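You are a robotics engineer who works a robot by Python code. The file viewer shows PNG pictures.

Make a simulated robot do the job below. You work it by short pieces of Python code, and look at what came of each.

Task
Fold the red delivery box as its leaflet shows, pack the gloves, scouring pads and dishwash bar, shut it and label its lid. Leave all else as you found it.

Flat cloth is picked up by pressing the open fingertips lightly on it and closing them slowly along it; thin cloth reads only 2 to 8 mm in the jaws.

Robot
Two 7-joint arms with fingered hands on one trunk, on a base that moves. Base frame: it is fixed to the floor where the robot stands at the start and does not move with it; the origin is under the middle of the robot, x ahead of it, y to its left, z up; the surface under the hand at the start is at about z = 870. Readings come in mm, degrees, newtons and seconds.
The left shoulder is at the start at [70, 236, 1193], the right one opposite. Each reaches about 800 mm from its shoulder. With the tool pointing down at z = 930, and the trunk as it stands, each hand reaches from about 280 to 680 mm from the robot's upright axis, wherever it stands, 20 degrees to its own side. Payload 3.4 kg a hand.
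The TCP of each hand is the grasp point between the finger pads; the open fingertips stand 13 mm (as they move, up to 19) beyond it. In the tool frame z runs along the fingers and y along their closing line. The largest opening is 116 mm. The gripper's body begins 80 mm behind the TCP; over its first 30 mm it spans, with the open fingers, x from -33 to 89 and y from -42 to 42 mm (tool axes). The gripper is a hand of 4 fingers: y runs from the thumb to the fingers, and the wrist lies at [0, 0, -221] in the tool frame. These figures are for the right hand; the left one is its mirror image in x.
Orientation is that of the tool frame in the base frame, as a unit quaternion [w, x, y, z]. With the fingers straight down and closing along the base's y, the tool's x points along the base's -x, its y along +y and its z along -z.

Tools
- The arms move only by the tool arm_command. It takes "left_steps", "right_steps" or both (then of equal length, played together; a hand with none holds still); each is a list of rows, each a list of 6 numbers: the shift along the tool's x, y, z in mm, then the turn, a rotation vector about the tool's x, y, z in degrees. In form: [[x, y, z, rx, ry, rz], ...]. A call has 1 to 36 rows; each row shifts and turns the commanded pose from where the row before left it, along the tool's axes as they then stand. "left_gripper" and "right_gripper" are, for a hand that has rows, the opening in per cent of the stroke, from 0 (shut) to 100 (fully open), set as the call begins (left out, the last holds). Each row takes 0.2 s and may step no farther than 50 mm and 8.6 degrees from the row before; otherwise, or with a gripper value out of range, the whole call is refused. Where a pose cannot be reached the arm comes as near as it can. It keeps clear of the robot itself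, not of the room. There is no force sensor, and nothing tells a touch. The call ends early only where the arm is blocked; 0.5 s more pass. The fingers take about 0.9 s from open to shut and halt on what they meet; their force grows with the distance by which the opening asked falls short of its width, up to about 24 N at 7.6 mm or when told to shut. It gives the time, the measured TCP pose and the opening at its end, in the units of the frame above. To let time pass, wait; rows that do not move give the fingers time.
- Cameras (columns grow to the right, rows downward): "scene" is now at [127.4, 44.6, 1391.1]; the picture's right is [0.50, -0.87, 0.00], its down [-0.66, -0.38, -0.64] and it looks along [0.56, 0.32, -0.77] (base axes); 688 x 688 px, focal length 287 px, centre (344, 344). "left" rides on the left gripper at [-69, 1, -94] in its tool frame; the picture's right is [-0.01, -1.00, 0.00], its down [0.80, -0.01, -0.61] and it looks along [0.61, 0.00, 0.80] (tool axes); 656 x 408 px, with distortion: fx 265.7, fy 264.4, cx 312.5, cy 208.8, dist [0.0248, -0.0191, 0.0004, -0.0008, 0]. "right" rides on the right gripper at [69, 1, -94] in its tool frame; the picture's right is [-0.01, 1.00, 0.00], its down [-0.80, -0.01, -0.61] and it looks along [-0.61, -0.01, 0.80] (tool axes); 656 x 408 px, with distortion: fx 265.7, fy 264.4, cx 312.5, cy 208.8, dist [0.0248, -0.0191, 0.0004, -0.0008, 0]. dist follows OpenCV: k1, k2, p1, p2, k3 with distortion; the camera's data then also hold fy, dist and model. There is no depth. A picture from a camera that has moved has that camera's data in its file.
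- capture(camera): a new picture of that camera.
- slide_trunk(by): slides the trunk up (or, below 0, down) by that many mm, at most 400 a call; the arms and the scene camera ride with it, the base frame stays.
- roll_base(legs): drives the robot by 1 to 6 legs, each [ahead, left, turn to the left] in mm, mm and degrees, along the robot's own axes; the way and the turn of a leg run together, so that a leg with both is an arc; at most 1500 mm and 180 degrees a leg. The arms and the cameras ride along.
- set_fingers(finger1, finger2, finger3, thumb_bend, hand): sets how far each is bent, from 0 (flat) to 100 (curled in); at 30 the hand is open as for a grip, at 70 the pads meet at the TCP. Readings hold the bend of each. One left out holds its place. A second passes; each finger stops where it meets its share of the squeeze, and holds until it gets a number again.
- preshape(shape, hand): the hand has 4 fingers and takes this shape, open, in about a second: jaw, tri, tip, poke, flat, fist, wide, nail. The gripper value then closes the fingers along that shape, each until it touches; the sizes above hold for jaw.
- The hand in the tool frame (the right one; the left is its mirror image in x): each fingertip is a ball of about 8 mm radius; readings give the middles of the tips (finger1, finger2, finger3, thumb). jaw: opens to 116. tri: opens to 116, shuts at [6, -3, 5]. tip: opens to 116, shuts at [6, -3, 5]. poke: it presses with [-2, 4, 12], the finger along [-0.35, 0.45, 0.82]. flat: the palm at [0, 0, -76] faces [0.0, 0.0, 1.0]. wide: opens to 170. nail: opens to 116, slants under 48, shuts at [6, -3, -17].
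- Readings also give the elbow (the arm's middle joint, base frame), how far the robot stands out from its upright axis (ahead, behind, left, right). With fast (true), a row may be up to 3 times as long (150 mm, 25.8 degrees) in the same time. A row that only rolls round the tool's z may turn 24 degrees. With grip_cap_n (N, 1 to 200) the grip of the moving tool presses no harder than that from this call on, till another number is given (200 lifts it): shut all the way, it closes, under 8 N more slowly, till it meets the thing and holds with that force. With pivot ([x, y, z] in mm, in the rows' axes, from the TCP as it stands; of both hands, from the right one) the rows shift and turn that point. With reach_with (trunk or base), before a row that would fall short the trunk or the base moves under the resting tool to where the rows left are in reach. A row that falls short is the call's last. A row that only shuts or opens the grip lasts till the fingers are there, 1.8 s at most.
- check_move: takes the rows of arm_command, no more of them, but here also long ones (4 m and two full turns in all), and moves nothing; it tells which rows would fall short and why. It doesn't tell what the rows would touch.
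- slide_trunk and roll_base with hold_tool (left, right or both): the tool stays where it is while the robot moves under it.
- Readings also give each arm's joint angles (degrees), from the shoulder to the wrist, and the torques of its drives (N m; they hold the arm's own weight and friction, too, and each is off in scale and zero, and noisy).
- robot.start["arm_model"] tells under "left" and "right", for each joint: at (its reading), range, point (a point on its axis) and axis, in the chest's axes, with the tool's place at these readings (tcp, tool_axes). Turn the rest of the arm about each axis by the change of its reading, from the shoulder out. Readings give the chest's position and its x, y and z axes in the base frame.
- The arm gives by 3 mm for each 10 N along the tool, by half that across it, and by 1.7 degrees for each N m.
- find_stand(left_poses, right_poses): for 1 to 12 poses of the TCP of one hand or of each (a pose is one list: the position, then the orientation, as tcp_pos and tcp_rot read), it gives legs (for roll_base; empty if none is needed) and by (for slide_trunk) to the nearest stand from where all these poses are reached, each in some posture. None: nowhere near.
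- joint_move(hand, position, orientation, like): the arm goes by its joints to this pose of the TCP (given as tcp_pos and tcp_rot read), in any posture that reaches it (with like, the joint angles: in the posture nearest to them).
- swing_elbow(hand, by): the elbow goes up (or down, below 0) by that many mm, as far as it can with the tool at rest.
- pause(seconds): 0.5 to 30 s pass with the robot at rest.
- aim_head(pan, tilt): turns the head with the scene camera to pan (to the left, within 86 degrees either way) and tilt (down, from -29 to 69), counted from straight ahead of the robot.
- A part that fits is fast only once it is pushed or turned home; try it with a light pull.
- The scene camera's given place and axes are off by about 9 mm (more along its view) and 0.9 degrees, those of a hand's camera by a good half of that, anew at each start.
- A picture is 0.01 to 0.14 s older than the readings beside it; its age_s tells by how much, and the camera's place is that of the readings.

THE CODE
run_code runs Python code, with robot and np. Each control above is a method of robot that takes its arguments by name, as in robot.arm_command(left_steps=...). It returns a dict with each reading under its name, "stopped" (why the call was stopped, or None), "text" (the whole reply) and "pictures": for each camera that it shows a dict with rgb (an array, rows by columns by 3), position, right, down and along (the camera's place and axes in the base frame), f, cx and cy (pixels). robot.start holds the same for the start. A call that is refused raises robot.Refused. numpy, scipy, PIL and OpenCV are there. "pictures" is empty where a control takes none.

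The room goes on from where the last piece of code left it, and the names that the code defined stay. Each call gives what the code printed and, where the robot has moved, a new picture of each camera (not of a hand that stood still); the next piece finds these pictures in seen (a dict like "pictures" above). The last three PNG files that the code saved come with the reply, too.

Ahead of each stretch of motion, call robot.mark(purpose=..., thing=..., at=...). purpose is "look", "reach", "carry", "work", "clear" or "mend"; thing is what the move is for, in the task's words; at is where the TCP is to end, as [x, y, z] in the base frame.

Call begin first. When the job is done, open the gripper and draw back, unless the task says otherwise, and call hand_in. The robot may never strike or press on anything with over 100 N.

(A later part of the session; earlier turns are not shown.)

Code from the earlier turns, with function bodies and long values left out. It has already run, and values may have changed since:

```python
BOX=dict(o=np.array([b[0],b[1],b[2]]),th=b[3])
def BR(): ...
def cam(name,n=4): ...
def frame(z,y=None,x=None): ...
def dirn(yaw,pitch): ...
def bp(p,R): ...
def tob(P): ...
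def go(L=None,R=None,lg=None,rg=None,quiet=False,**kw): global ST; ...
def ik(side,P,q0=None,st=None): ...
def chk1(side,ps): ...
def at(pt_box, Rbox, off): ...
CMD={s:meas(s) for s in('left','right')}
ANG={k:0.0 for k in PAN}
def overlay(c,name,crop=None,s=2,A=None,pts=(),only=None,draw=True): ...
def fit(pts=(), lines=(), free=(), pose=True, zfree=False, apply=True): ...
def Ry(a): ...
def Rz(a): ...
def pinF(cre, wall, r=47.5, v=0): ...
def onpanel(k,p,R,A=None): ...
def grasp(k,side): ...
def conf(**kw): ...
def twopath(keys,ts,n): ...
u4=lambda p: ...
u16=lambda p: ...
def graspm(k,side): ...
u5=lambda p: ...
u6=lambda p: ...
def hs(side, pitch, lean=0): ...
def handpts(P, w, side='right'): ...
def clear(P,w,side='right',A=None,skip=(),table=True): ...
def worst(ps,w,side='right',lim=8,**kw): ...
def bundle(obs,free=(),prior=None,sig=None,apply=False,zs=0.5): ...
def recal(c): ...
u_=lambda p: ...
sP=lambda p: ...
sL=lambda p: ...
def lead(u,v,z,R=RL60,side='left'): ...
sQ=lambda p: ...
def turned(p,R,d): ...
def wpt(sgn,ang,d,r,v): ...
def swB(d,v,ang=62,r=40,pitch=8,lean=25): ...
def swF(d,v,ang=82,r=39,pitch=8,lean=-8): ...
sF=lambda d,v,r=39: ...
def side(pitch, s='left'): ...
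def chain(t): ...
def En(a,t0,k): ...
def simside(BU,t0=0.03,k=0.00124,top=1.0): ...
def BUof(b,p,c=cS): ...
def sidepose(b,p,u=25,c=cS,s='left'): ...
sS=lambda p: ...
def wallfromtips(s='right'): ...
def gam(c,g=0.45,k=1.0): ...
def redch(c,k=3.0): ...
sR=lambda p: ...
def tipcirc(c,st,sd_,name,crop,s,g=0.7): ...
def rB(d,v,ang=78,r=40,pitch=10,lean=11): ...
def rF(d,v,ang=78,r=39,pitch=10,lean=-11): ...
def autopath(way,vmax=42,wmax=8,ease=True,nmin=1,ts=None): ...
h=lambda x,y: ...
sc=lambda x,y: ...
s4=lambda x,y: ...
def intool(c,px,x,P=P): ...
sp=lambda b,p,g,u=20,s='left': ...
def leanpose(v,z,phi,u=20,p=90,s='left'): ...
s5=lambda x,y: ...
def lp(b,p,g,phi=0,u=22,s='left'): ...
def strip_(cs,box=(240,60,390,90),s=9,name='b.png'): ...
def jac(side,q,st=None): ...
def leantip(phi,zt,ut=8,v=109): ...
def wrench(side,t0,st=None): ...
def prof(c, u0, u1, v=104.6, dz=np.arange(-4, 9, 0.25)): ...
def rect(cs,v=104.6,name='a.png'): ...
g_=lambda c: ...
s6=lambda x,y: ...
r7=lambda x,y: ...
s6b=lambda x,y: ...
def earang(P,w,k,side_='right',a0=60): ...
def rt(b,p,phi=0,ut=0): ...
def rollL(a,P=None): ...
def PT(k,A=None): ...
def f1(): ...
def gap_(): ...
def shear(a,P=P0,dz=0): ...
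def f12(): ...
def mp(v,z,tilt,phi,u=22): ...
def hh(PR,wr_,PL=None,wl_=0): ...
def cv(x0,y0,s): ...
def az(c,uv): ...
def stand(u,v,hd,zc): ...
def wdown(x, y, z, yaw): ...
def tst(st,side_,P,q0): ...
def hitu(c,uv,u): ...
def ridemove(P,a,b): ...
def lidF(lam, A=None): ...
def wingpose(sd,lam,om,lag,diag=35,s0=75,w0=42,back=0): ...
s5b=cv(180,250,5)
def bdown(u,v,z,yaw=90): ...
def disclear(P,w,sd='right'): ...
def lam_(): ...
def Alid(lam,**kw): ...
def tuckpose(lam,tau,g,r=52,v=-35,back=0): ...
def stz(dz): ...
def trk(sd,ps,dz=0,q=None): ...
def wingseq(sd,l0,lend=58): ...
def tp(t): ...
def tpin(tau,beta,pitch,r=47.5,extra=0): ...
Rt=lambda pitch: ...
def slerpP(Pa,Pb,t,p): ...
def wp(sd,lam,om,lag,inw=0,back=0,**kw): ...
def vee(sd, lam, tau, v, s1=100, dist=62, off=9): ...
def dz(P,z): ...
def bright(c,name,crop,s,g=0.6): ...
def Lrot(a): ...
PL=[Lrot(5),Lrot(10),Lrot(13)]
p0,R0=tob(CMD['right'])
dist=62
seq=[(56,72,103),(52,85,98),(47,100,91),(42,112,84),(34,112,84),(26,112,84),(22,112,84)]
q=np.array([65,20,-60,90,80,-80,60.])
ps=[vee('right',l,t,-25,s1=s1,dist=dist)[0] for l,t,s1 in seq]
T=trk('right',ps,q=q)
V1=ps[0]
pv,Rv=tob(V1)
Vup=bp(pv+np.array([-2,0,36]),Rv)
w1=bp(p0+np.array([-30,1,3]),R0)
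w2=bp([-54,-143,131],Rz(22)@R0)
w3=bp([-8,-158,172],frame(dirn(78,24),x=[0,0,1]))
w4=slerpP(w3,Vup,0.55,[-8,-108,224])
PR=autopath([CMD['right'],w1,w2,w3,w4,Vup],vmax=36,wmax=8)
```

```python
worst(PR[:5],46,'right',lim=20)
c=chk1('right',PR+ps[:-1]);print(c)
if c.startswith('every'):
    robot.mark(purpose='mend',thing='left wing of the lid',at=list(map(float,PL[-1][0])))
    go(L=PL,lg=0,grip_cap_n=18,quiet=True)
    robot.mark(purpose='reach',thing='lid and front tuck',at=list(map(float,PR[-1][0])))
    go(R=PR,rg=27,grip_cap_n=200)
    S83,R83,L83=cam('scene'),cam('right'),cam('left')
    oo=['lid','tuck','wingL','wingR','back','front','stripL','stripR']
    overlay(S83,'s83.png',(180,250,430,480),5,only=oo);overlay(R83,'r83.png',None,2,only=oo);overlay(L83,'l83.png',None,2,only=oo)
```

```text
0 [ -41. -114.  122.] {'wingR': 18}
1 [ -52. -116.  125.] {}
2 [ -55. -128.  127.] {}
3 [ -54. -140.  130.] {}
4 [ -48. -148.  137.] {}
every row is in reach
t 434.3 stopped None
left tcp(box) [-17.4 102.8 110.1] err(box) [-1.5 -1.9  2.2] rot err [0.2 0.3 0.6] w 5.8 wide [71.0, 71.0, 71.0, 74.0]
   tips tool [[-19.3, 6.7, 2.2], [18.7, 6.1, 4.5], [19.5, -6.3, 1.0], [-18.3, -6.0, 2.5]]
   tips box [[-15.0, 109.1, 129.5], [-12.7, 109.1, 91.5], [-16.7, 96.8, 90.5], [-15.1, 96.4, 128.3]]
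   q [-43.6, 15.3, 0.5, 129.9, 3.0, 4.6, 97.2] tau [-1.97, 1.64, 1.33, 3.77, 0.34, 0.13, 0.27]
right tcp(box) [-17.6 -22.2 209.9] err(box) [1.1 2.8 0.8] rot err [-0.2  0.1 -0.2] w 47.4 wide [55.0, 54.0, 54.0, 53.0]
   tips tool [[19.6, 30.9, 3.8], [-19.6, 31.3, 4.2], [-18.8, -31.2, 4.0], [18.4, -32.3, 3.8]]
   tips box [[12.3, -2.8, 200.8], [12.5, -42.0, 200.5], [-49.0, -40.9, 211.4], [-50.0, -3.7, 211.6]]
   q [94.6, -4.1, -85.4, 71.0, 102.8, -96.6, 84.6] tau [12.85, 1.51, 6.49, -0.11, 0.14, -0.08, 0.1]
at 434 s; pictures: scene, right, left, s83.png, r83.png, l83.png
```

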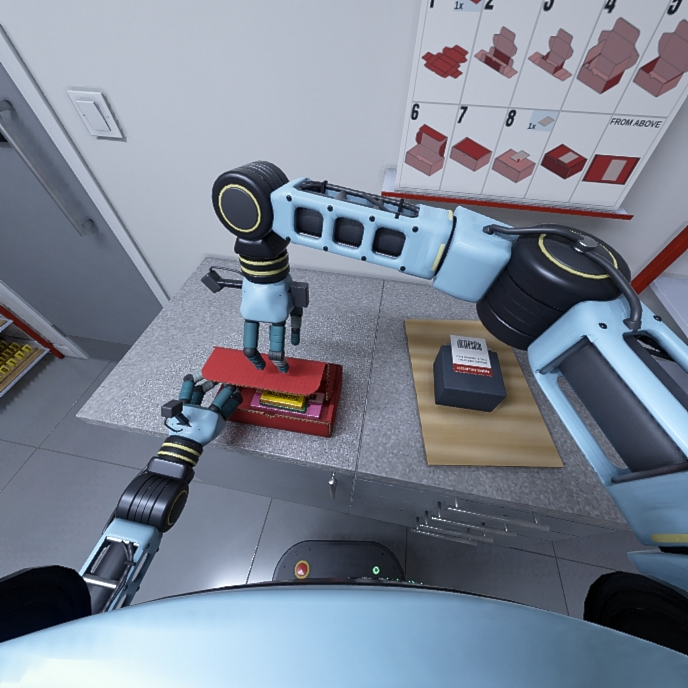

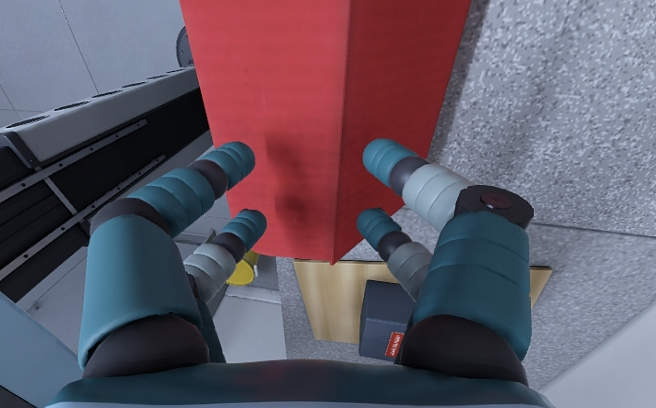

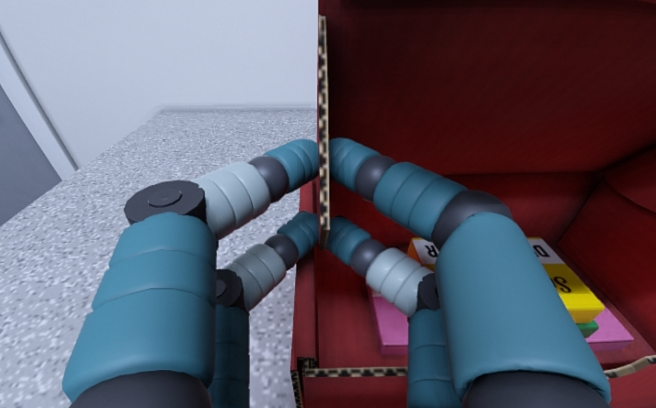

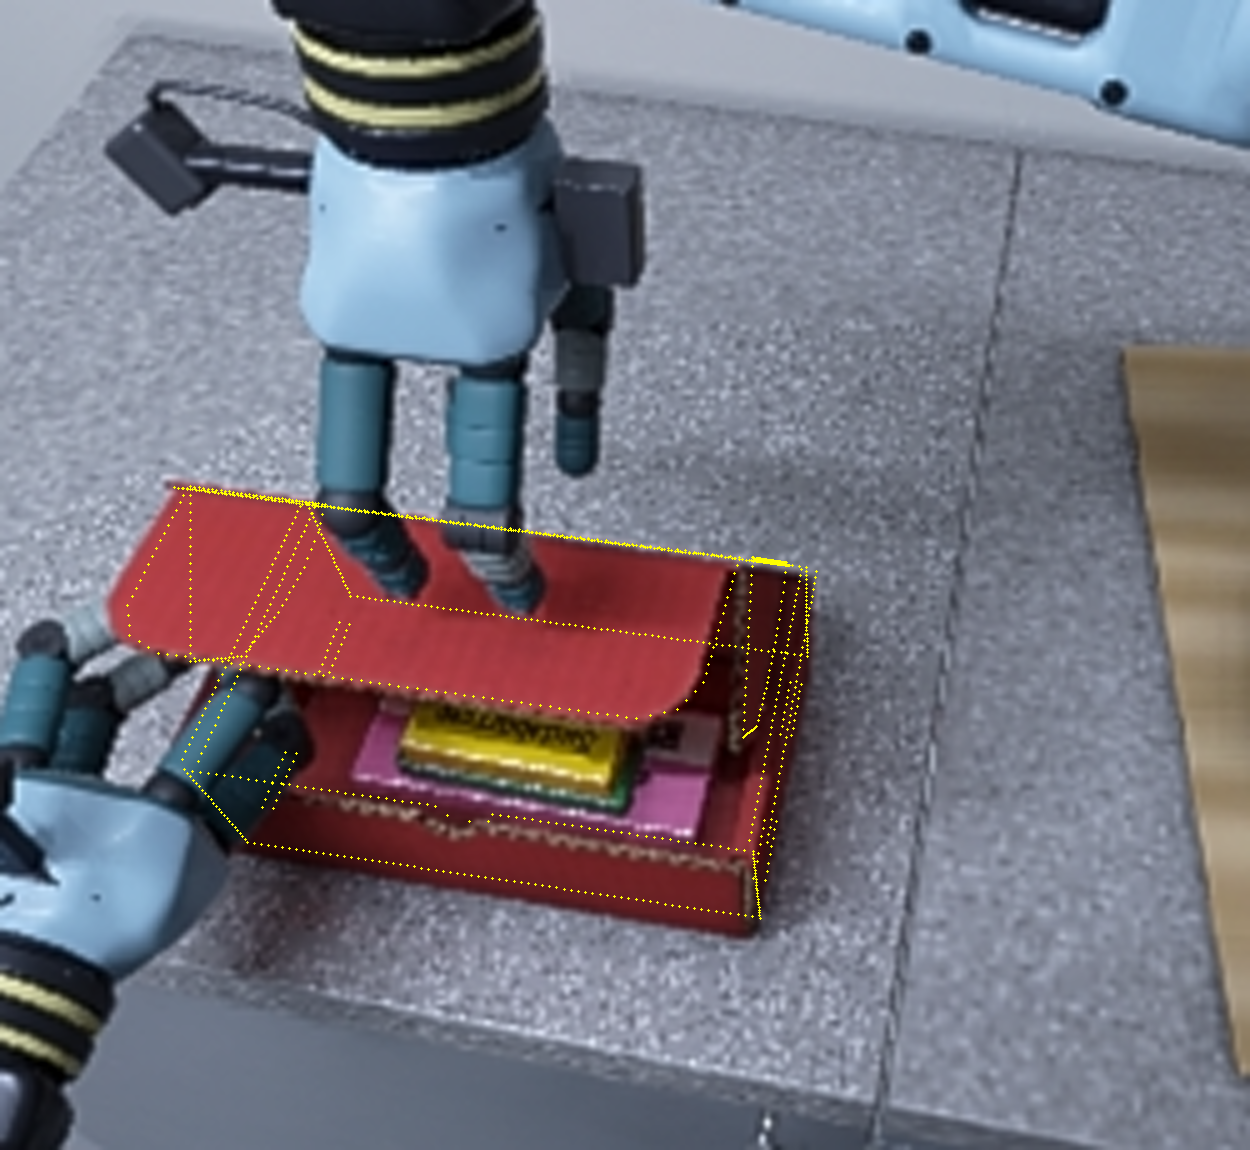

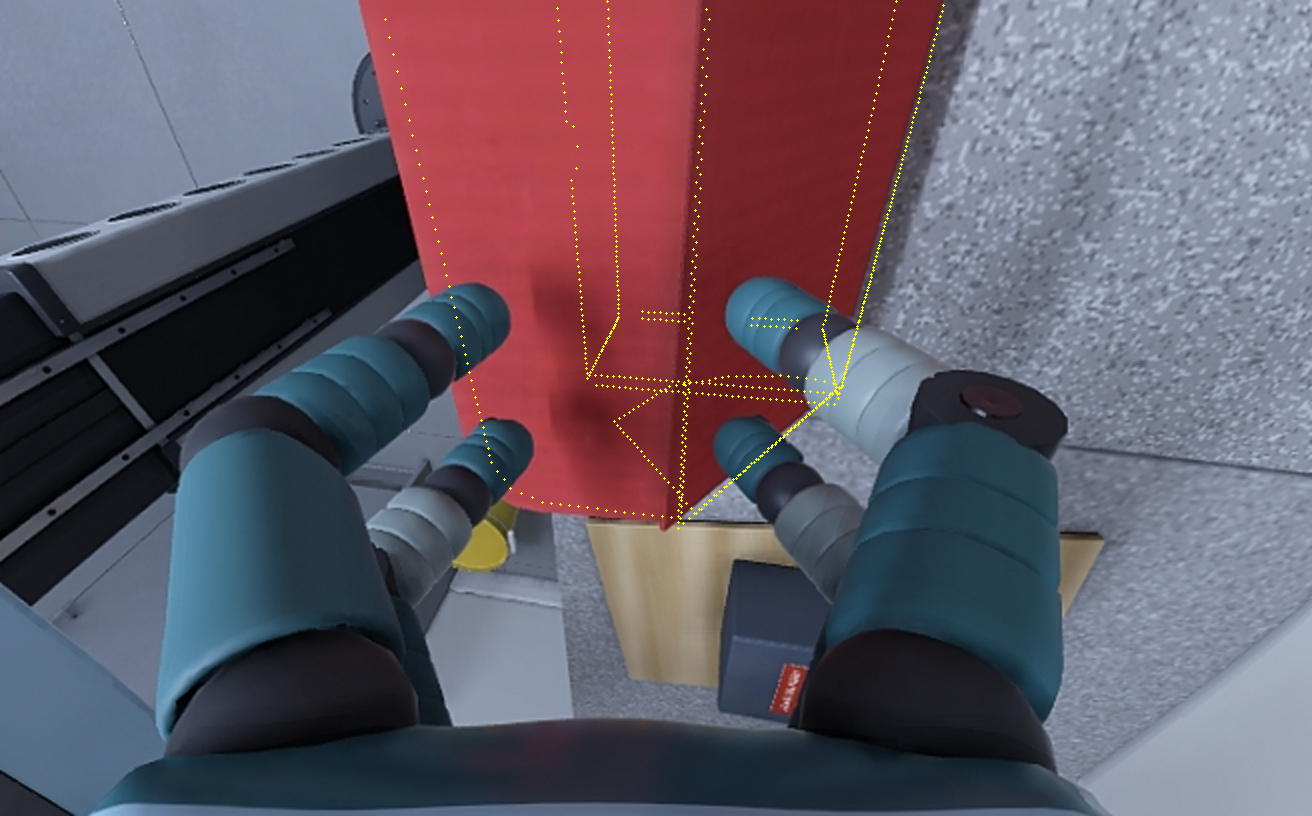

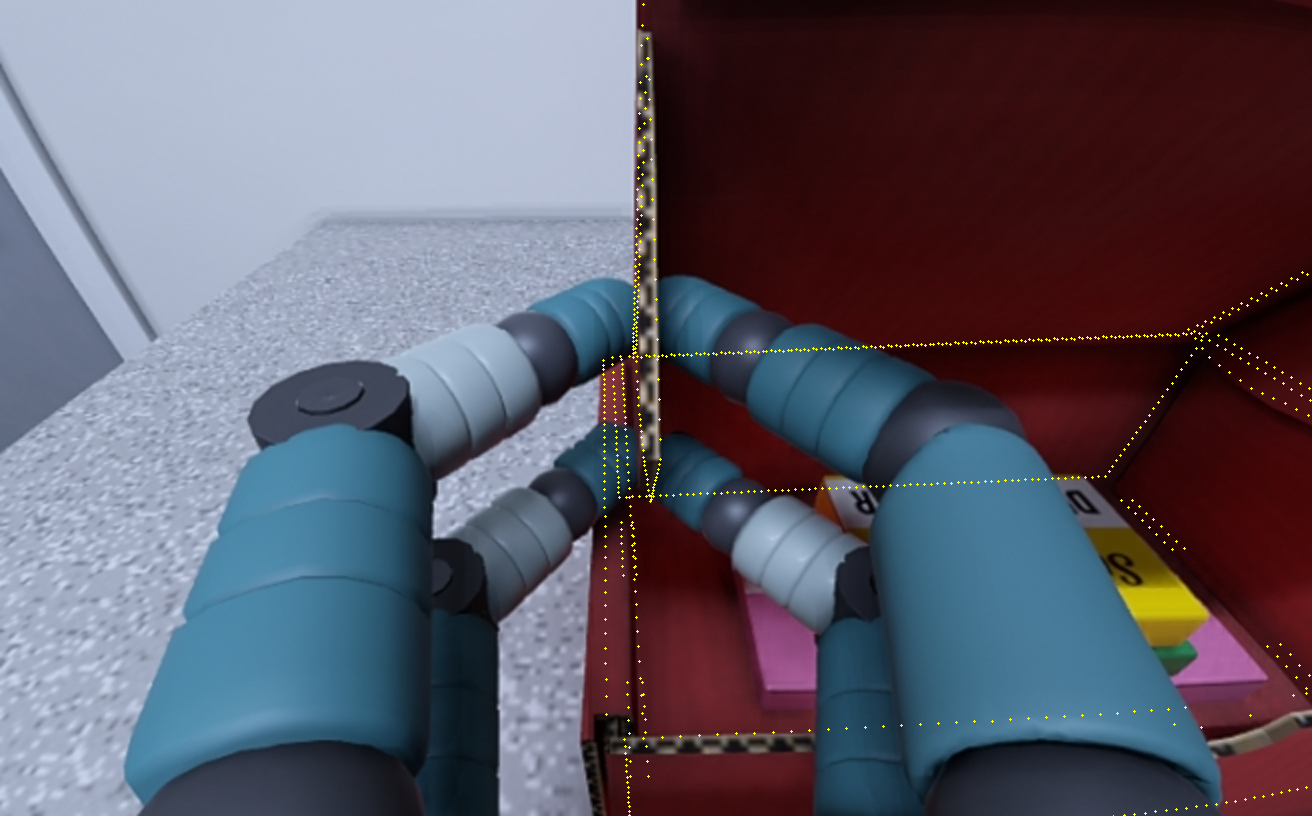

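```python
pts=[(R83,'lid',(262,-102.5,-2),h(667,527)),(S83,'lid',(262,102.5,-1),s5b(170,483)),(S83,'lid',(262,-102.5,-1),s5b(742,563)),(S83,'bottom',(-65.5,-114,-2),s5b(750,937)),
     (S83,'front',(-137.2,-110,-1),s5b(745,866)),(L83,'lid',(137.2,-102.5,0),h(1200,343)),(L83,'front',(-137.2,110,-1),h(615,745)),(L83,'wingL',(253,102.5,-1),h(645,32))]
lines=[(R83,'lid',(262,100,-2),(262,-100,-2),h(697,20)),(R83,'lid',(262,100,-2),(262,-100,-2),h(675,400)),
 (R83,'tuck',(328,78,-2),(328,-78,-2),h(363,10)),(R83,'tuck',(328,78,-2),(328,-78,-2),h(440,340)),
 (R83,'lid',(137.2,100,-2),(137.2,-100,-2),h(942,20)),(R83,'lid',(137.2,100,-2),(137.2,-100,-2),h(865,295)),
 (S83,'tuck',(328,78,-1),(328,-78,-1),s5b(300,675)),(S83,'tuck',(328,78,-1),(328,-78,-1),s5b(600,716)),
 (S83,'bottom',(-65.7,100,-2),(-65.7,-100,-2),s5b(300,864)),(S83,'front',(-137.2,110,-1),(-137.2,-110,-1),s5b(350,804)),(L83,'front',(-137.2,110,-1),(-137.2,-110,-1),h(800,746))]
fit(pts,lines,free=['lid','tuck','front','back'])
lam=lam_();print(lam,lidF(90)[0])
def comp(P,d=(-1,-2.5,-1)): return (P[0]+BR()@np.array(d,float),P[1])
V1=comp(vee('right',lam-0.5,72,-22,s1=103,dist=63)[0])
PR=autopath([CMD['right'],V1],vmax=14,nmin=4)
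print(tob(V1)[0],len(PR));worst(PR,47,'right',lim=12)
robot.mark(purpose='work',thing='lid and front tuck',at=list(map(float,PR[-1][0])))
go(R=PR,rg=27)
S84,R84,L84=cam('scene'),cam('right'),cam('left')
A=dict(ANG,tuck=70)
overlay(S84,'s84.png',(180,250,430,480),5,A,only=oo);overlay(R84,'r84.png',None,2,A,only=oo);overlay(L84,'l84.png',None,2,A,only=oo)
```

```text
shift(box) [-3.5  0.2  0. ] turn -1.23 {'lid': np.float64(33.5), 'tuck': np.float64(51.8), 'front': np.float64(88.4), 'back': np.float64(90.3)}
 res [ 0.1  0.8  0.4  0.5  1.2  1.2  2.3  0.6  0.1 -0.1  0.9 -0.6  0.1  0.9 -2.4  2.6  2.1  0.5 -0.7  0.6 -1.5 -2.3  0.4 -0.7  0.4  0.7  1.5]
{'o': array([518.7, 247.7, 870.2]), 'th': np.float64(-9.396948306253154)}
56.2532220038168 [63.4  0.3 73. ]
[-18.5 -24.5 171.6] 4
0 [-15. -25. 203.] {}
1 [-17. -25. 190.] {'lid': 9, 'tuck': 1}
2 [-18. -25. 178.] {'lid': 1, 'tuck': -7}
3 [-19. -24. 172.] {'lid': -3, 'tuck': -8}
t 435.6 stopped None
left tcp(box) [-15.6 102.9 108.5] err(box) [-1.  -1.3  0.6] rot err [0.4 0.2 0.6] w 5.8 wide [71.0, 71.0, 71.0, 74.0]
   tips tool [[-18.3, 7.7, 1.3], [18.7, 6.1, 4.5], [19.5, -6.3, 1.0], [-18.3, -6.0, 2.5]]
   tips box [[-14.2, 110.2, 126.9], [-11.0, 109.3, 89.9], [-14.7, 97.0, 88.9], [-13.2, 96.5, 126.7]]
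   q [-43.5, 15.3, 0.5, 129.6, 3.0, 4.8, 97.2] tau [-0.84, 1.0, 1.67, 5.09, 0.31, 0.61, 0.25]
right tcp(box) [-19.9 -23.3 173.6] err(box) [-1.3  1.2  2. ] rot err [-0.  -0.  -0.1] w 47.3 wide [54.0, 54.0, 54.0, 53.0]
   tips tool [[19.6, 30.9, 3.8], [-19.6, 31.3, 4.2], [-19.2, -31.0, 4.7], [18.8, -31.6, 3.9]]
   tips box [[10.1, -3.7, 165.0], [10.4, -42.9, 164.5], [-51.2, -42.4, 173.8], [-51.6, -4.4, 174.7]]
   q [91.2, -3.3, -87.9, 74.0, 99.6, -92.8, 87.1] tau [11.23, 0.96, 5.56, 0.33, 0.17, -0.06, 0.1]
at 436 s; pictures: scene, right, s84.png, r84.png, l84.png
```

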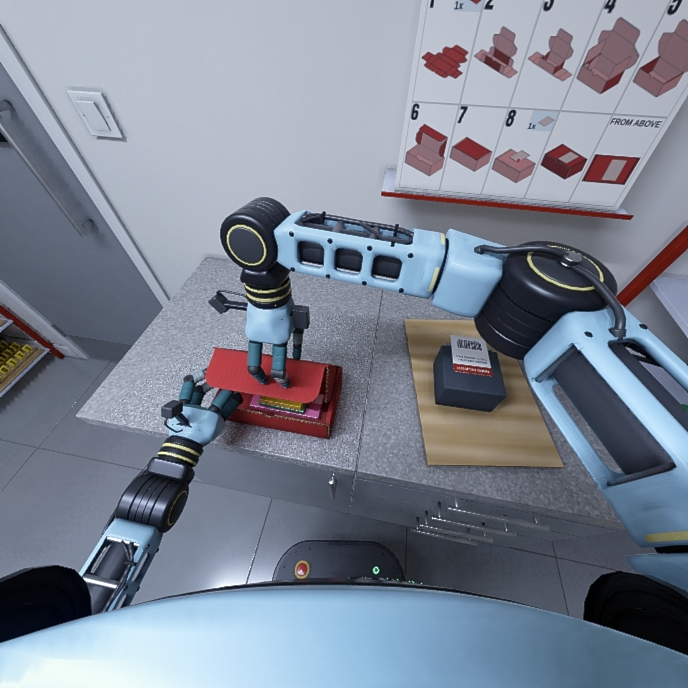

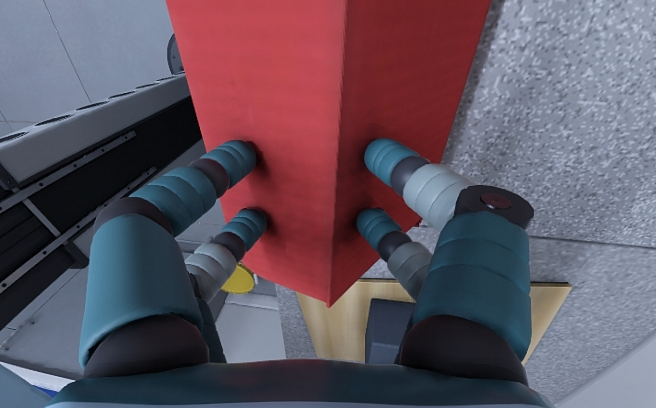

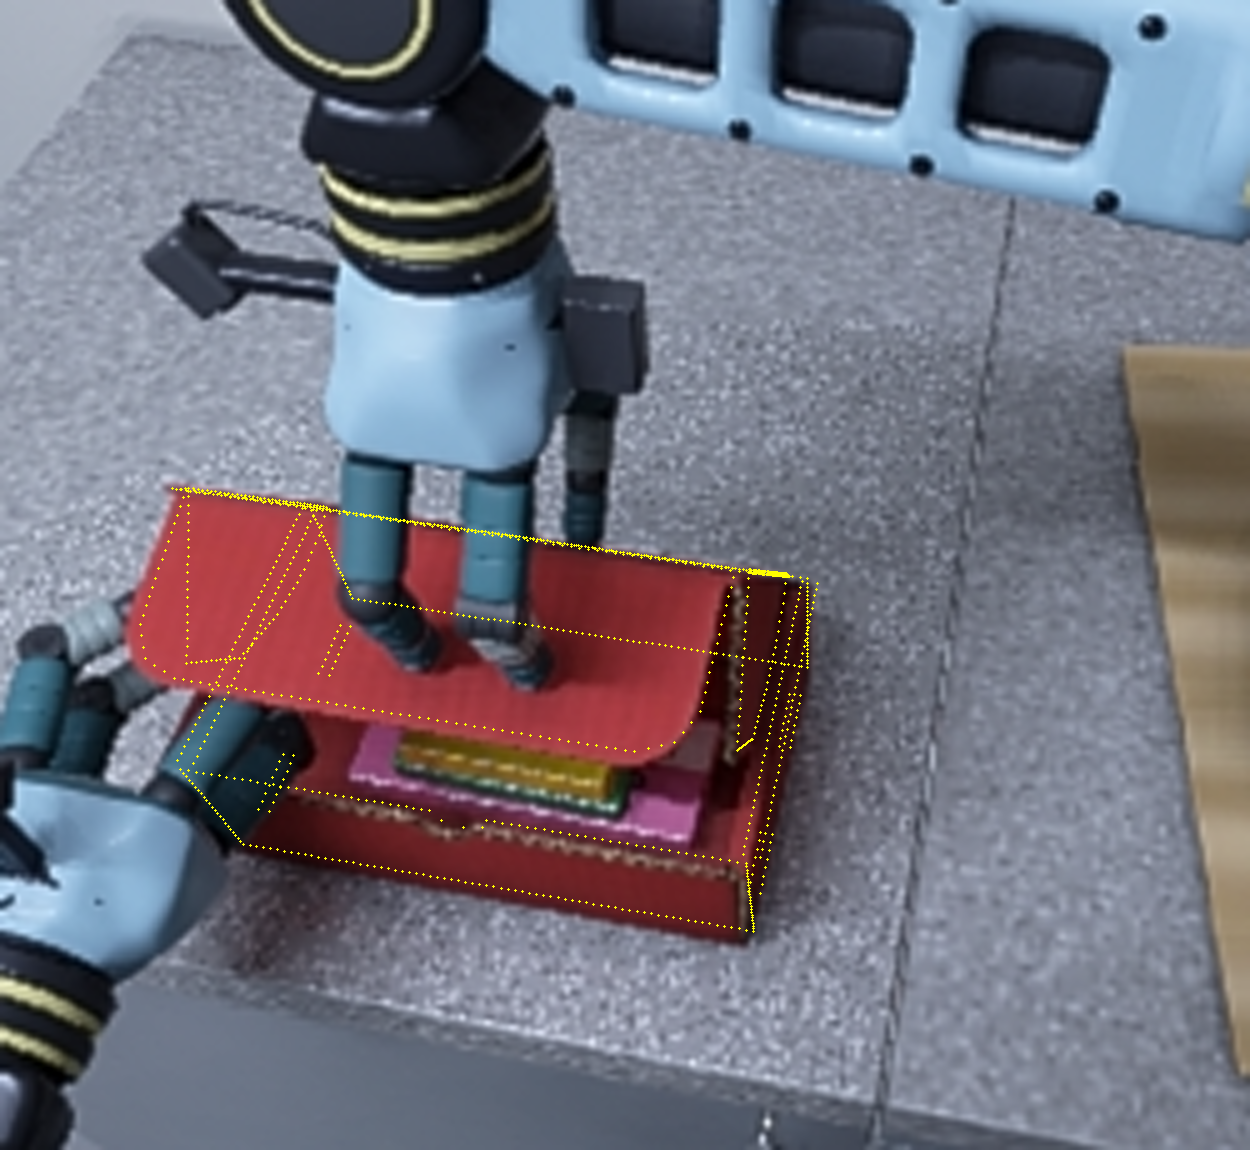

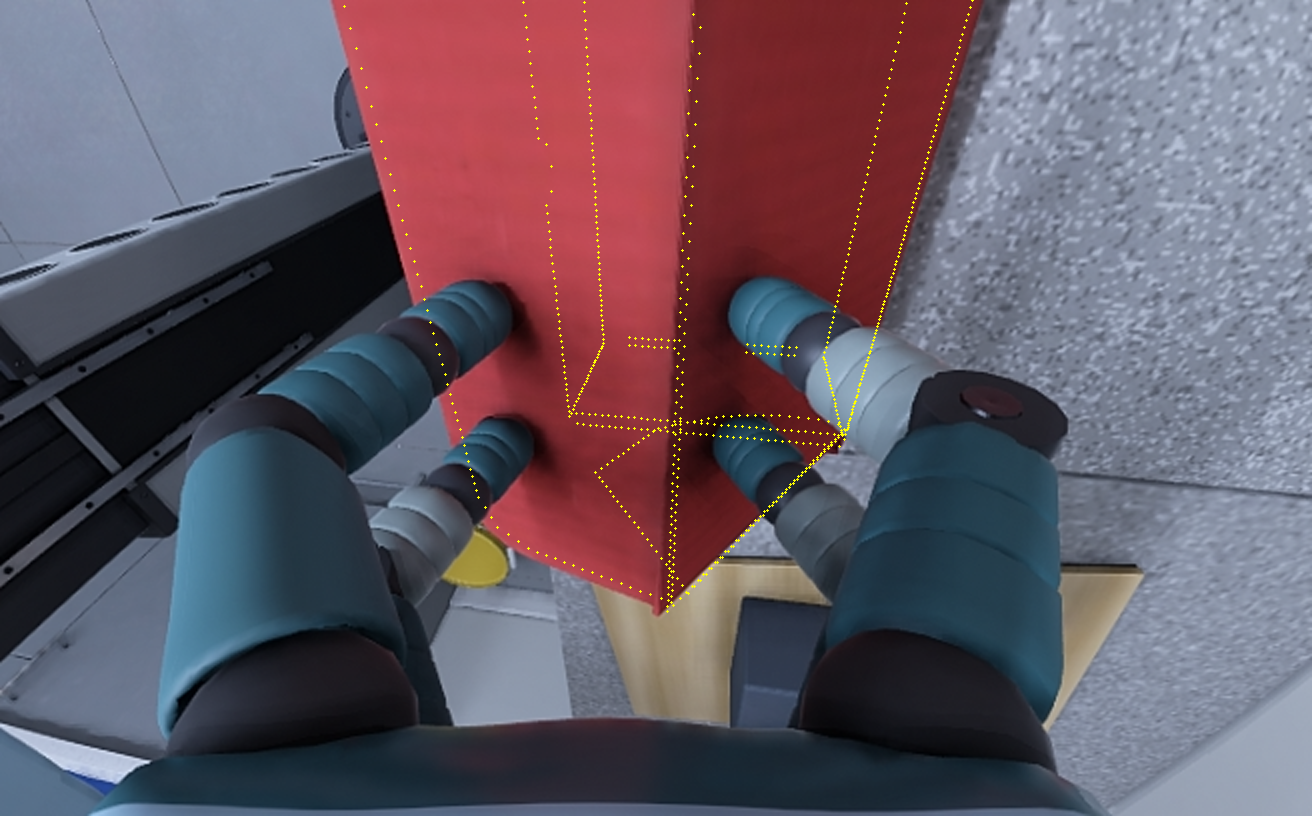

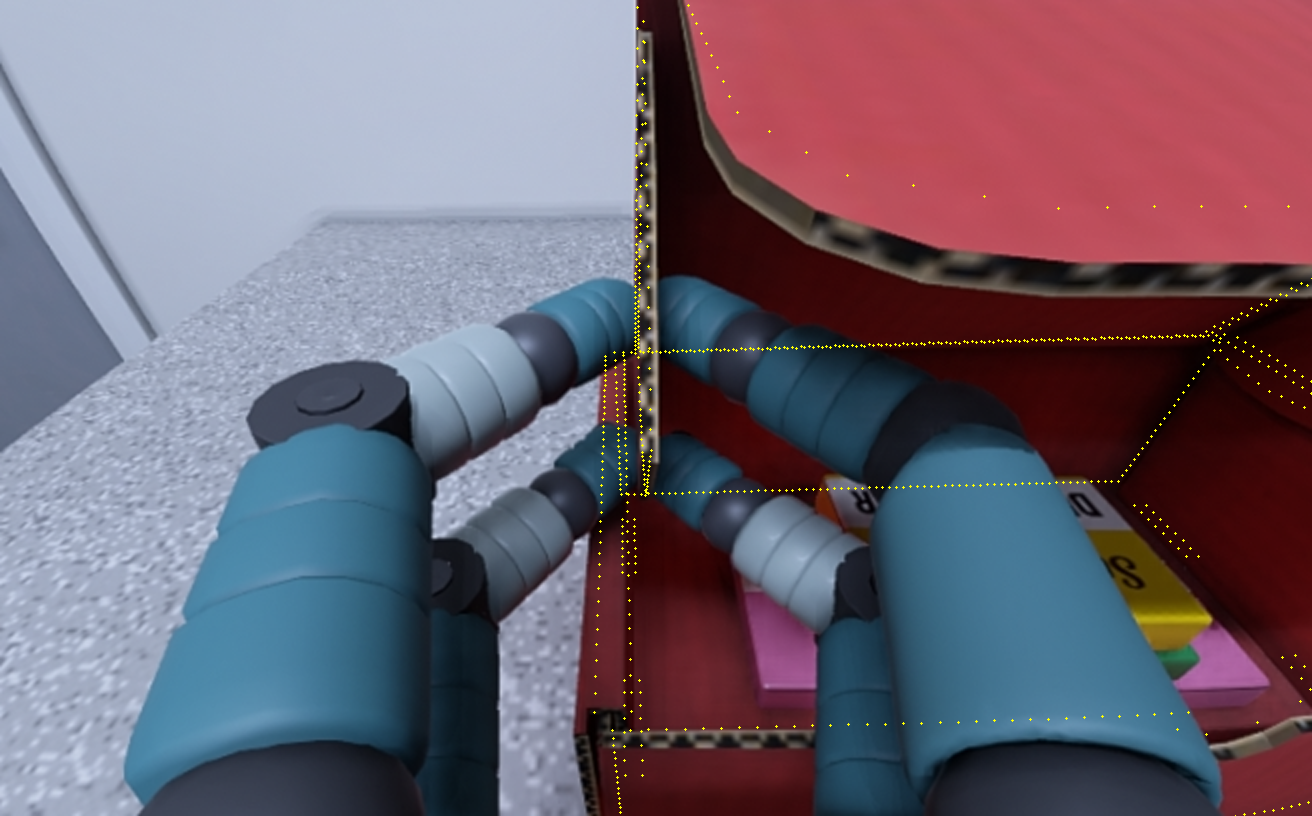

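```python
ANG['tuck']=71
def Lb(pitch,lean=0): return Ry(lean)@frame(dirn(-90,pitch),x=[-1,0,0])
p0,R0=tob(CMD['left'])
for pitch,lean,v in((60,10,72),(50,10,78),(70,10,65),(45,5,92)):
    Rb=Lb(pitch,lean);Pb=at([74.5,v,38],Rb,[19,0,4.5])
    o=clear(Pb,0,'left');q,e=ik('left',Pb,[45,50,-25,70,100,-90,20.])
    print(pitch,lean,v,tob(Pb)[0].round(),Rb[:,2].round(2),{k:round(x) for k,x in o.items() if x<25},q.round(),round(e,1),'hh',hh(CMD['right'],47,Pb,0),hh(vee('right',42,112,-22,s1=84)[0],47,Pb,0))
```

```text
60 10 72 [94. 74. 39.] [-0.1 -0.5 -0.8] {'table': 21, 'back': 1, 'earBL': 3, 'lid': 7, 'wingL': 18, 'outL': 1, 'stripL': 11, 'inL': 6} [ 61.  33. -64.  57.  96. -89. 101.] 0.0 hh 102 89
50 10 78 [94. 81. 38.] [-0.1 -0.6 -0.8] {'table': 20, 'back': 1, 'earBL': 2, 'lid': 7, 'wingL': 24, 'outL': 0, 'stripL': 21, 'inL': 5} [ 58.  32. -59.  50. 102. -90.  93.] 0.0 hh 110 98
70 10 65 [94. 67. 39.] [-0.2 -0.3 -0.9] {'table': 22, 'back': 1, 'earBL': 3, 'lid': 6, 'wingL': 9, 'outL': 1, 'stripL': 7, 'inL': 6} [ 64.  32. -69.  62.  90. -89. 109.] 0.0 hh 89 82
45 5 92 [94. 95. 40.] [-0.1 -0.7 -0.7] {'table': 23, 'back': 1, 'earBL': 2, 'lid': 4, 'wingL': 9, 'outL': 1, 'stripL': 13, 'inL': 6} [ 54.  35. -53.  50. 104. -89.  87.] 0.0 hh 120 108
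at 436 s; pictures: none, as the robot has not moved
```

```python
Rb=Lb(55,12);Pb=at([75.5,76,42],Rb,[19,0,4.5]);pb=tob(Pb)[0]
w1=bp(p0+np.array([-44,2,7]),R0)
w2=slerpP(w1,Pb,0.2,[-66,158,120]);w3=slerpP(w1,Pb,0.62,[25,172,108]);w4=slerpP(w1,Pb,0.95,pb+[14,48,36]);w5=bp(pb+[9,6,5],Rb)
PL=[CMD['left']]+autopath([CMD['left'],w1,w2,w3,w4,w5,Pb],vmax=36,wmax=8)
print(len(PL));print(trk('left',PL).round(0));worst(PL,23,'left',lim=16)
print(chk1('left',PL),min(hh(CMD['right'],47,P,23) for P in PL))
```

```text
20
[[-43.  17.   1. 128.   8.   5.  94.   0.]
 [-48.  18.   2. 131.  12.   8.  91.   0.]
 [-54.  19.   4. 134.  13.  11.  91.   0.]
 [-57.  25.  10. 138.  20.   3.  94.   0.]
 [-61.  32.  19. 140.  38.  -4.  88.   0.]
 [-48.   9.  27. 142.  69. -37.  51.   0.]
 [-40.   6.  30. 143.  62. -52.  59.   0.]
 [-33.  10.  30. 141.  58. -63.  69.   0.]
 [-27.  18.  28. 138.  57. -70.  79.   0.]
 [-21.  30.  24. 132.  60. -73.  88.   0.]
 [-14.  42.  17. 125.  66. -73.  96.   0.]
 [ -5.  54.   7. 117.  74. -72. 101.   0.]
 [  9.  59.  -7. 108.  81. -73. 102.   0.]
 [ 27.  59. -24.  98.  87. -77. 101.   0.]
 [ 43.  55. -40.  85.  92. -81. 100.   0.]
 [ 57.  50. -55.  72.  98. -83.  98.   0.]
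 [ 66.  42. -67.  58. 105. -87.  95.   0.]
 [ 70.  35. -74.  47. 109. -89.  93.   0.]
 [ 69.  31. -76.  45. 111. -88.  94.   0.]
 [ 67.  33. -76.  50. 111. -86.  96.   0.]]
0 [-15. 104. 108.] {'front': 4, 'wingL': 10, 'outL': 11, 'stripL': 11, 'inL': 15}
1 [-35. 103. 111.] {'front': 7, 'wingL': 10, 'outL': 13, 'stripL': 13}
2 [-59. 107. 115.] {'front': 14, 'tuck': 16}
3 [-62. 125. 118.] {'tuck': 15, 'wingL': 15}
4 [-65. 147. 119.] {}
5 [-66. 158. 120.] {}
6 [-62. 159. 120.] {}
7 [-51. 160. 119.] {}
8 [-36. 163. 117.] {}
9 [-18. 166. 115.] {}
10 [  0. 168. 112.] {}
11 [ 18. 171. 109.] {}
12 [ 33. 172. 106.] {}
13 [ 53. 169. 103.] {}
14 [ 74. 162.  98.] {}
15 [ 93. 151.  91.] {}
16 [106. 136.  83.] {}
17 [109. 114.  69.] {}
18 [105.  87.  49.] {'back': 11, 'earBL': 12, 'outL': 10, 'inL': 16}
19 [95. 79. 42.] {'back': 1, 'earBL': 2, 'lid': 9, 'outL': 1, 'inL': 6}
every row is in reach 64
at 436 s; pictures: scene
```

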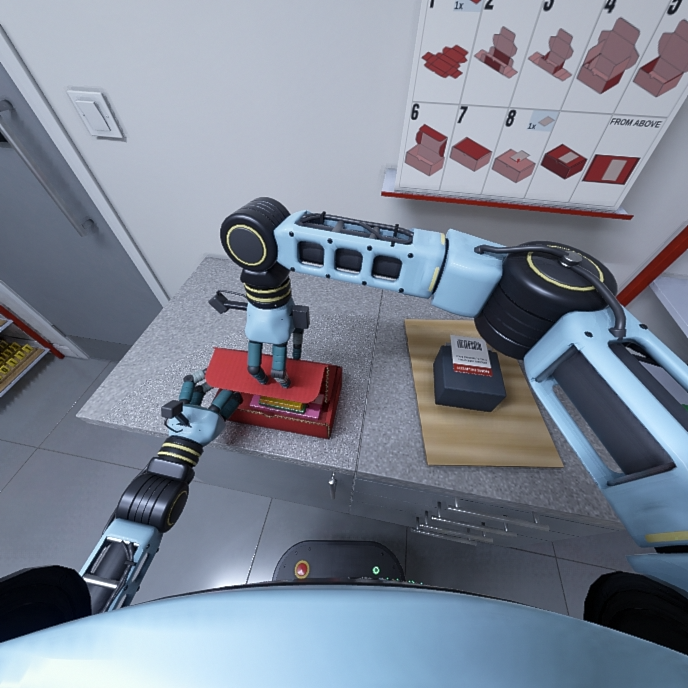

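```python
robot.mark(purpose='reach',thing='back wall of the box, to steady it',at=list(map(float,Pb[0])))
go(L=PL[:17],lg=13)
S85,R85,L85=cam('scene'),cam('right'),cam('left')
overlay(S85,'s85.png',(180,250,430,480),5,only=oo);overlay(R85,'r85.png',None,2,only=oo);overlay(L85,'l85.png',None,2,only=oo)
```

```text
t 441.4 stopped None
left tcp(box) [104.1 136.9  83.9] err(box) [-1.5  0.9  0.8] rot err [0.3 0.3 0.5] w 23.3 wide [63.0, 63.0, 63.0, 62.0]
   tips tool [[-19.3, 19.0, 3.7], [19.1, 18.8, 4.3], [18.6, -19.5, 3.7], [-17.6, -19.0, 3.5]]
   tips box [[121.7, 151.9, 69.4], [83.5, 149.5, 71.5], [86.9, 117.6, 92.4], [122.9, 119.9, 89.9]]
   q [52.4, 35.5, -36.8, 61.8, 82.5, -98.3, 98.4] tau [11.79, 3.49, 4.32, 3.57, 0.52, 0.05, -0.02]
right tcp(box) [-18.1 -20.9 172.2] err(box) [0.4 3.6 0.6] rot err [-0.2 -0.1 -0.1] w 46.4 wide [54.0, 54.0, 54.0, 54.0]
   tips tool [[19.4, 31.0, 4.4], [-19.6, 31.3, 4.2], [-19.2, -31.0, 4.7], [19.0, -30.9, 3.5]]
   tips box [[11.8, -1.6, 162.9], [12.1, -40.6, 163.2], [-49.5, -40.0, 172.5], [-49.2, -1.8, 173.5]]
   q [91.2, -3.0, -87.9, 74.7, 99.5, -92.7, 87.5] tau [11.56, 0.99, 5.96, -0.05, 0.09, -0.13, 0.05]
at 441 s; pictures: scene, left, s85.png, r85.png, l85.png
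```

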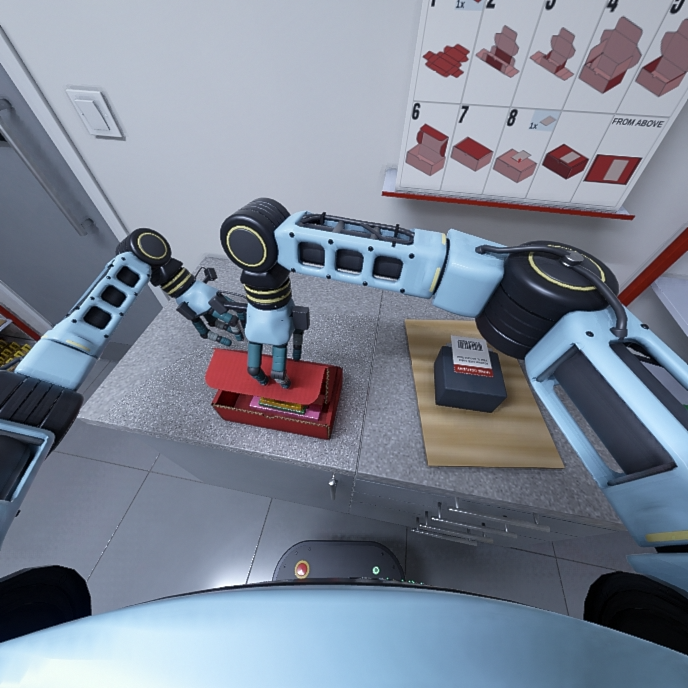

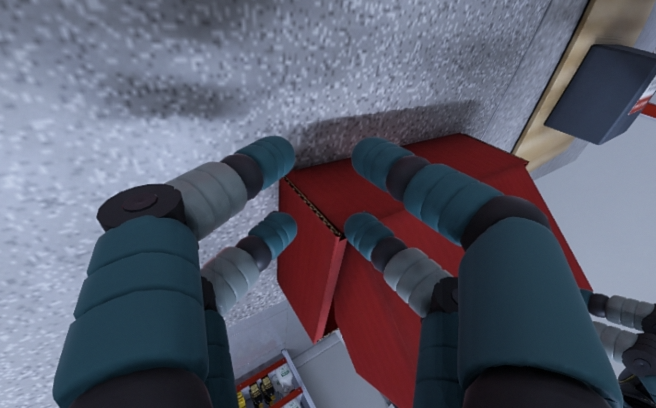

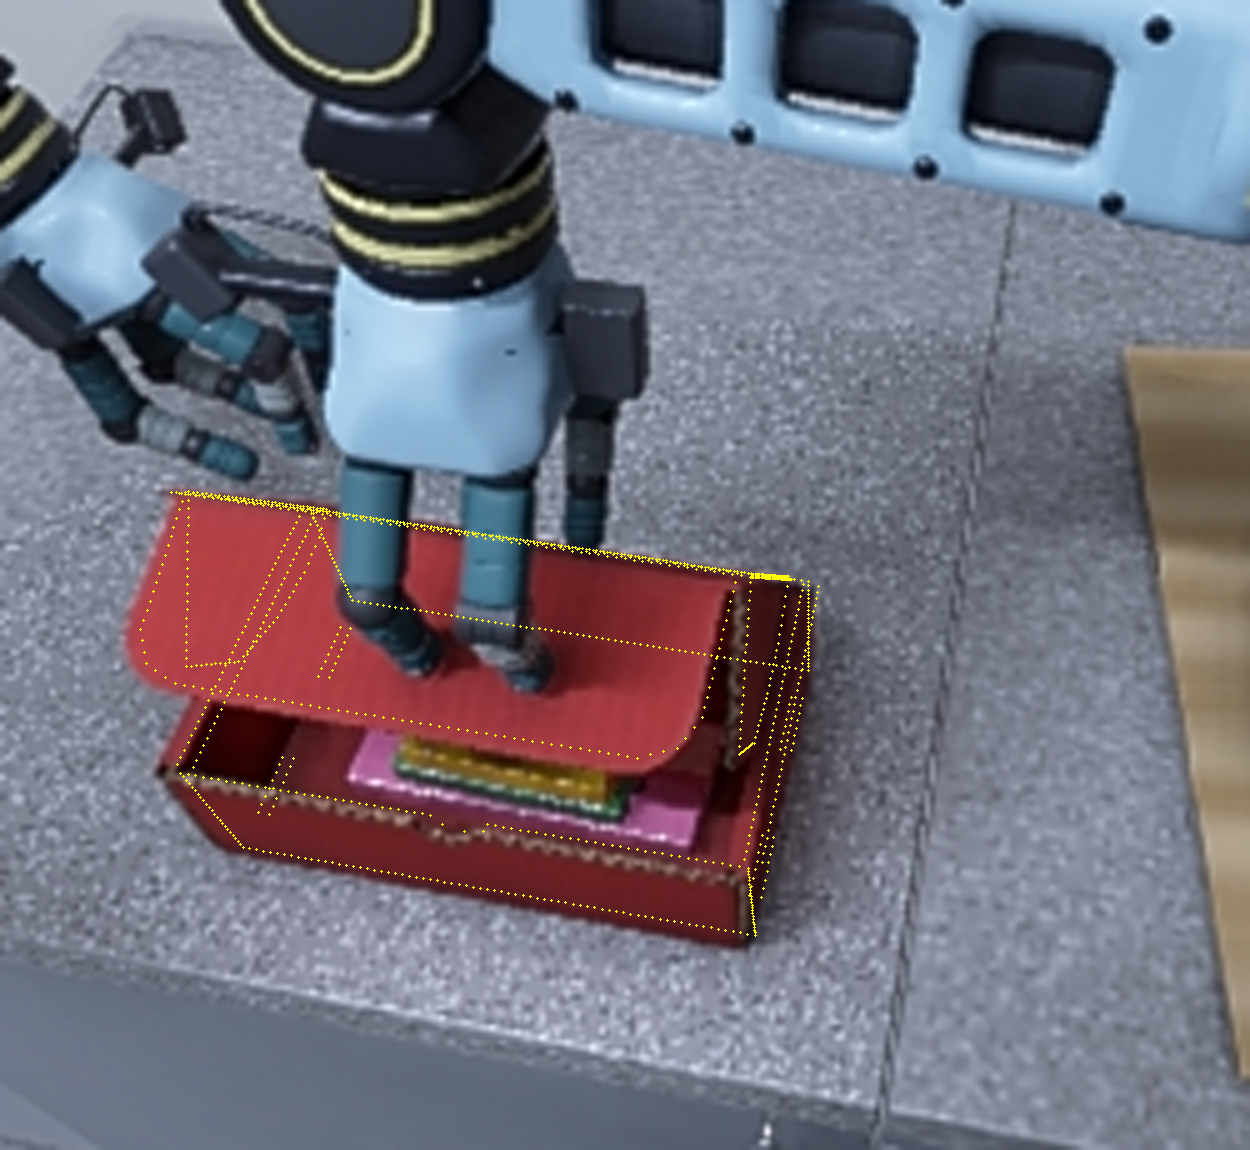

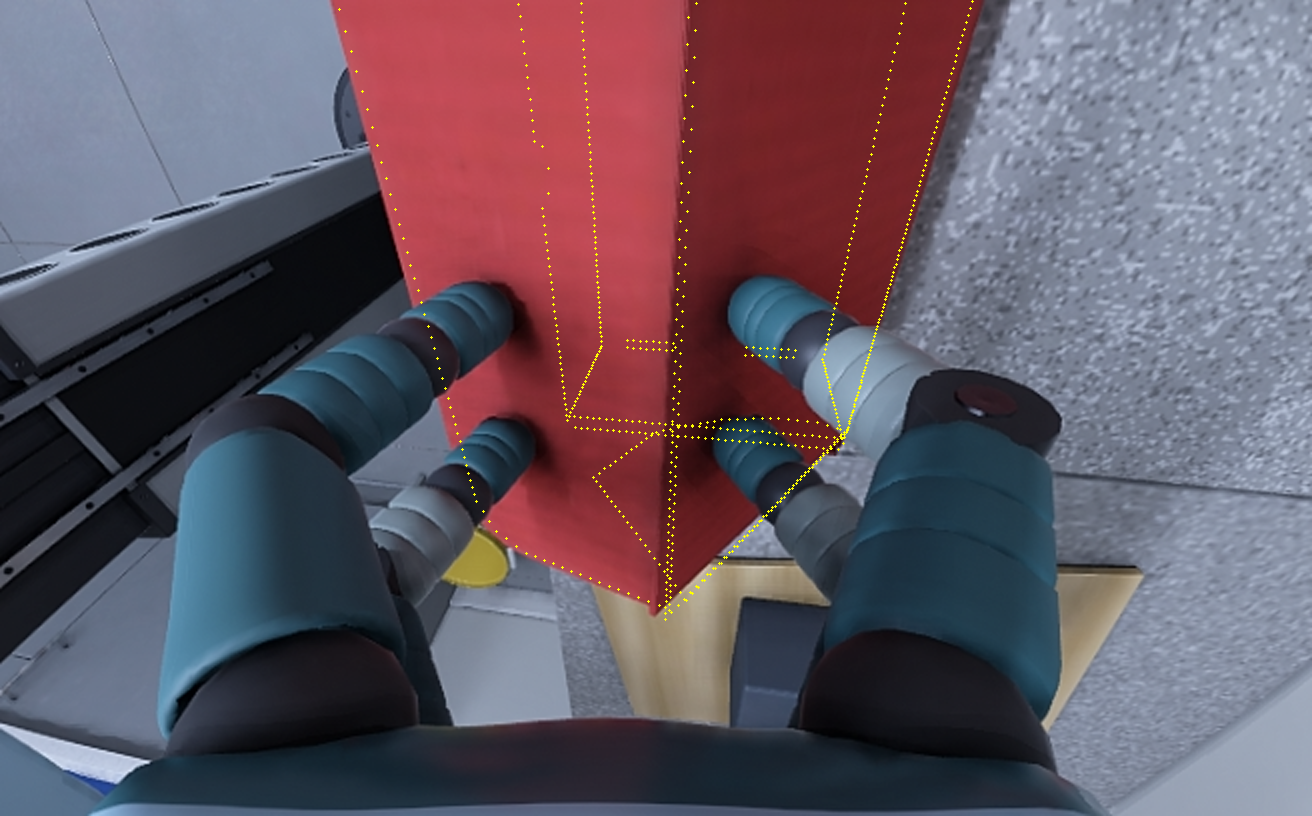

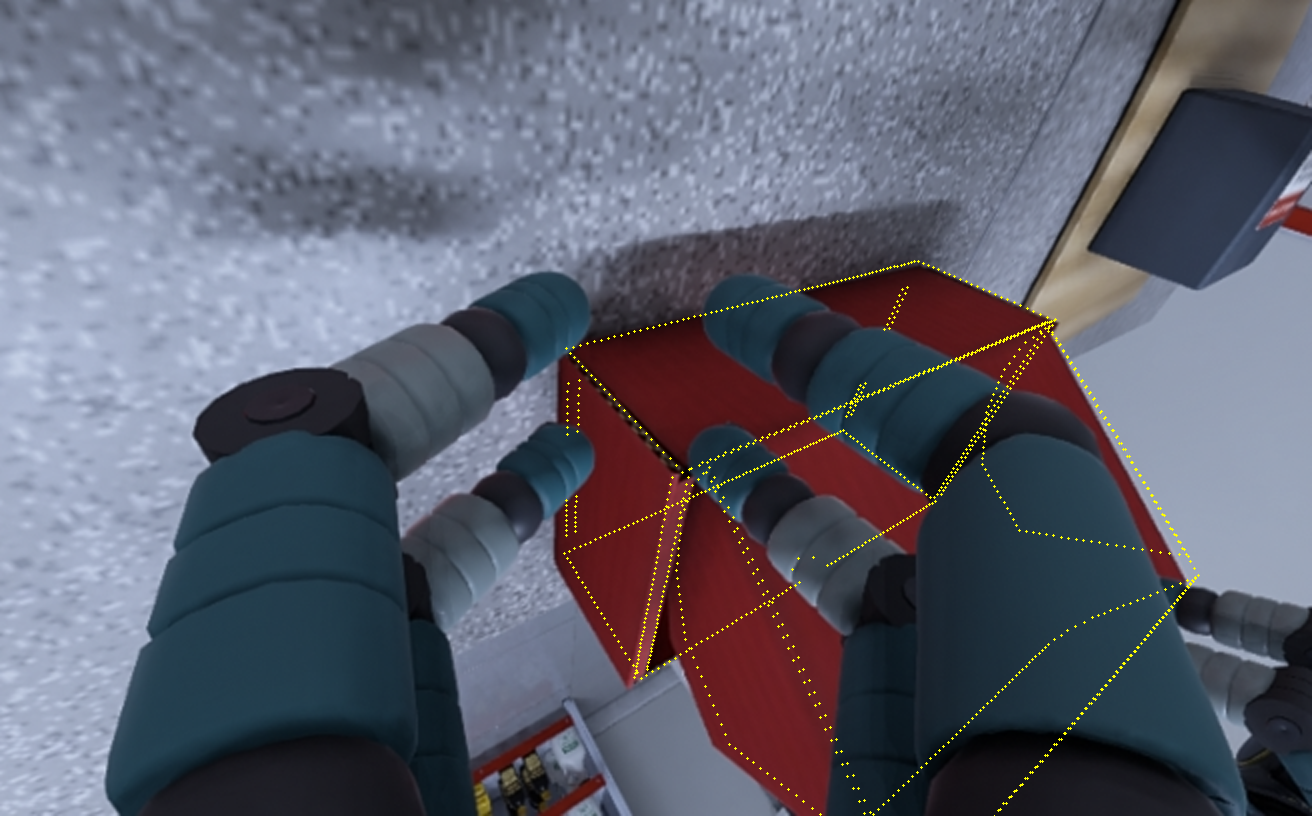

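```python
BOX['o']=BOX['o']+BR()@np.array([-0.8,0,0])
Pb=at([76,74,42],Rb,[19,0,4.5]);w5=bp(tob(Pb)[0]+[9,8,7],Rb)
PL=autopath([CMD['left'],PL[17],w5,Pb],vmax=26,wmax=8,nmin=4)
worst(PL,23,'left',lim=16)
seq=[(52,85,98),(47,100,91),(42,111,85),(36,112,84)]
way=[CMD['right']]+[comp(vee('right',l,t,-22,s1=s1,dist=63)[0]) for l,t,s1 in seq]
PR=autopath(way,vmax=10,wmax=5)
print(len(PL),len(PR),chk1('left',PL),chk1('right',PR),min(hh(P,47,Pb,23) for P in PR))
robot.mark(purpose='reach',thing='back wall of the box, to steady it',at=list(map(float,Pb[0])))
go(L=PL,lg=13,quiet=True)
robot.mark(purpose='work',thing='lid and front tuck',at=list(map(float,PR[-1][0])))
go(R=PR,rg=27)
S86,R86,L86=cam('scene'),cam('right'),cam('left')
A=Alid(36,tuck=109)
overlay(S86,'s86.png',(180,250,430,480),5,A,only=oo);overlay(R86,'r86.png',None,2,A,only=oo);overlay(L86,'l86.png',None,2,A,only=oo)
```

```text
0 [108. 129.  79.] {}
1 [110. 116.  70.] {}
2 [109.  96.  57.] {'back': 15, 'earBL': 16, 'outL': 14}
3 [102.  82.  46.] {'back': 8, 'earBL': 10, 'lid': 15, 'outL': 8, 'inL': 13}
4 [95. 77. 42.] {'back': 1, 'earBL': 3, 'lid': 9, 'outL': 1, 'inL': 7}
5 9 every row is in reach every row is in reach 95
t 445.5 stopped None
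left tcp(box) [93.2 75.2 40.7] err(box) [-2.2 -1.4 -1. ] rot err [0.6 0.2 0.3] w 23.0 wide [63.0, 62.0, 63.0, 62.0]
   tips tool [[-19.3, 19.0, 3.7], [18.0, 19.5, 4.6], [18.6, -19.5, 3.7], [-17.6, -19.0, 3.5]]
   tips box [[109.0, 88.9, 23.1], [72.4, 88.5, 30.0], [76.8, 56.9, 52.4], [112.2, 57.6, 44.6]]
   q [51.5, 27.1, -39.8, 55.5, 81.7, -99.4, 101.0] tau [11.56, 2.23, 3.51, 3.67, 0.68, -0.25, 0.06]
right tcp(box) [-32.9 -22.8 121.5] err(box) [-1.9  1.7  1.1] rot err [ 0.2  0.3 -0.1] w 46.7 wide [54.0, 54.0, 54.0, 54.0]
   tips tool [[19.4, 31.0, 4.4], [-19.6, 31.5, 4.4], [-18.9, -31.0, 4.8], [18.8, -31.0, 5.2]]
   tips box [[-2.6, -3.5, 129.5], [-2.2, -42.5, 129.6], [-59.6, -41.6, 105.0], [-59.4, -3.9, 104.7]]
   q [98.0, -6.8, -102.9, 97.5, 74.9, -84.5, 115.6] tau [10.3, 1.85, 5.56, -1.26, -0.49, -0.39, 0.15]
at 446 s; pictures: scene, right, left, s86.png, r86.png, l86.png
```

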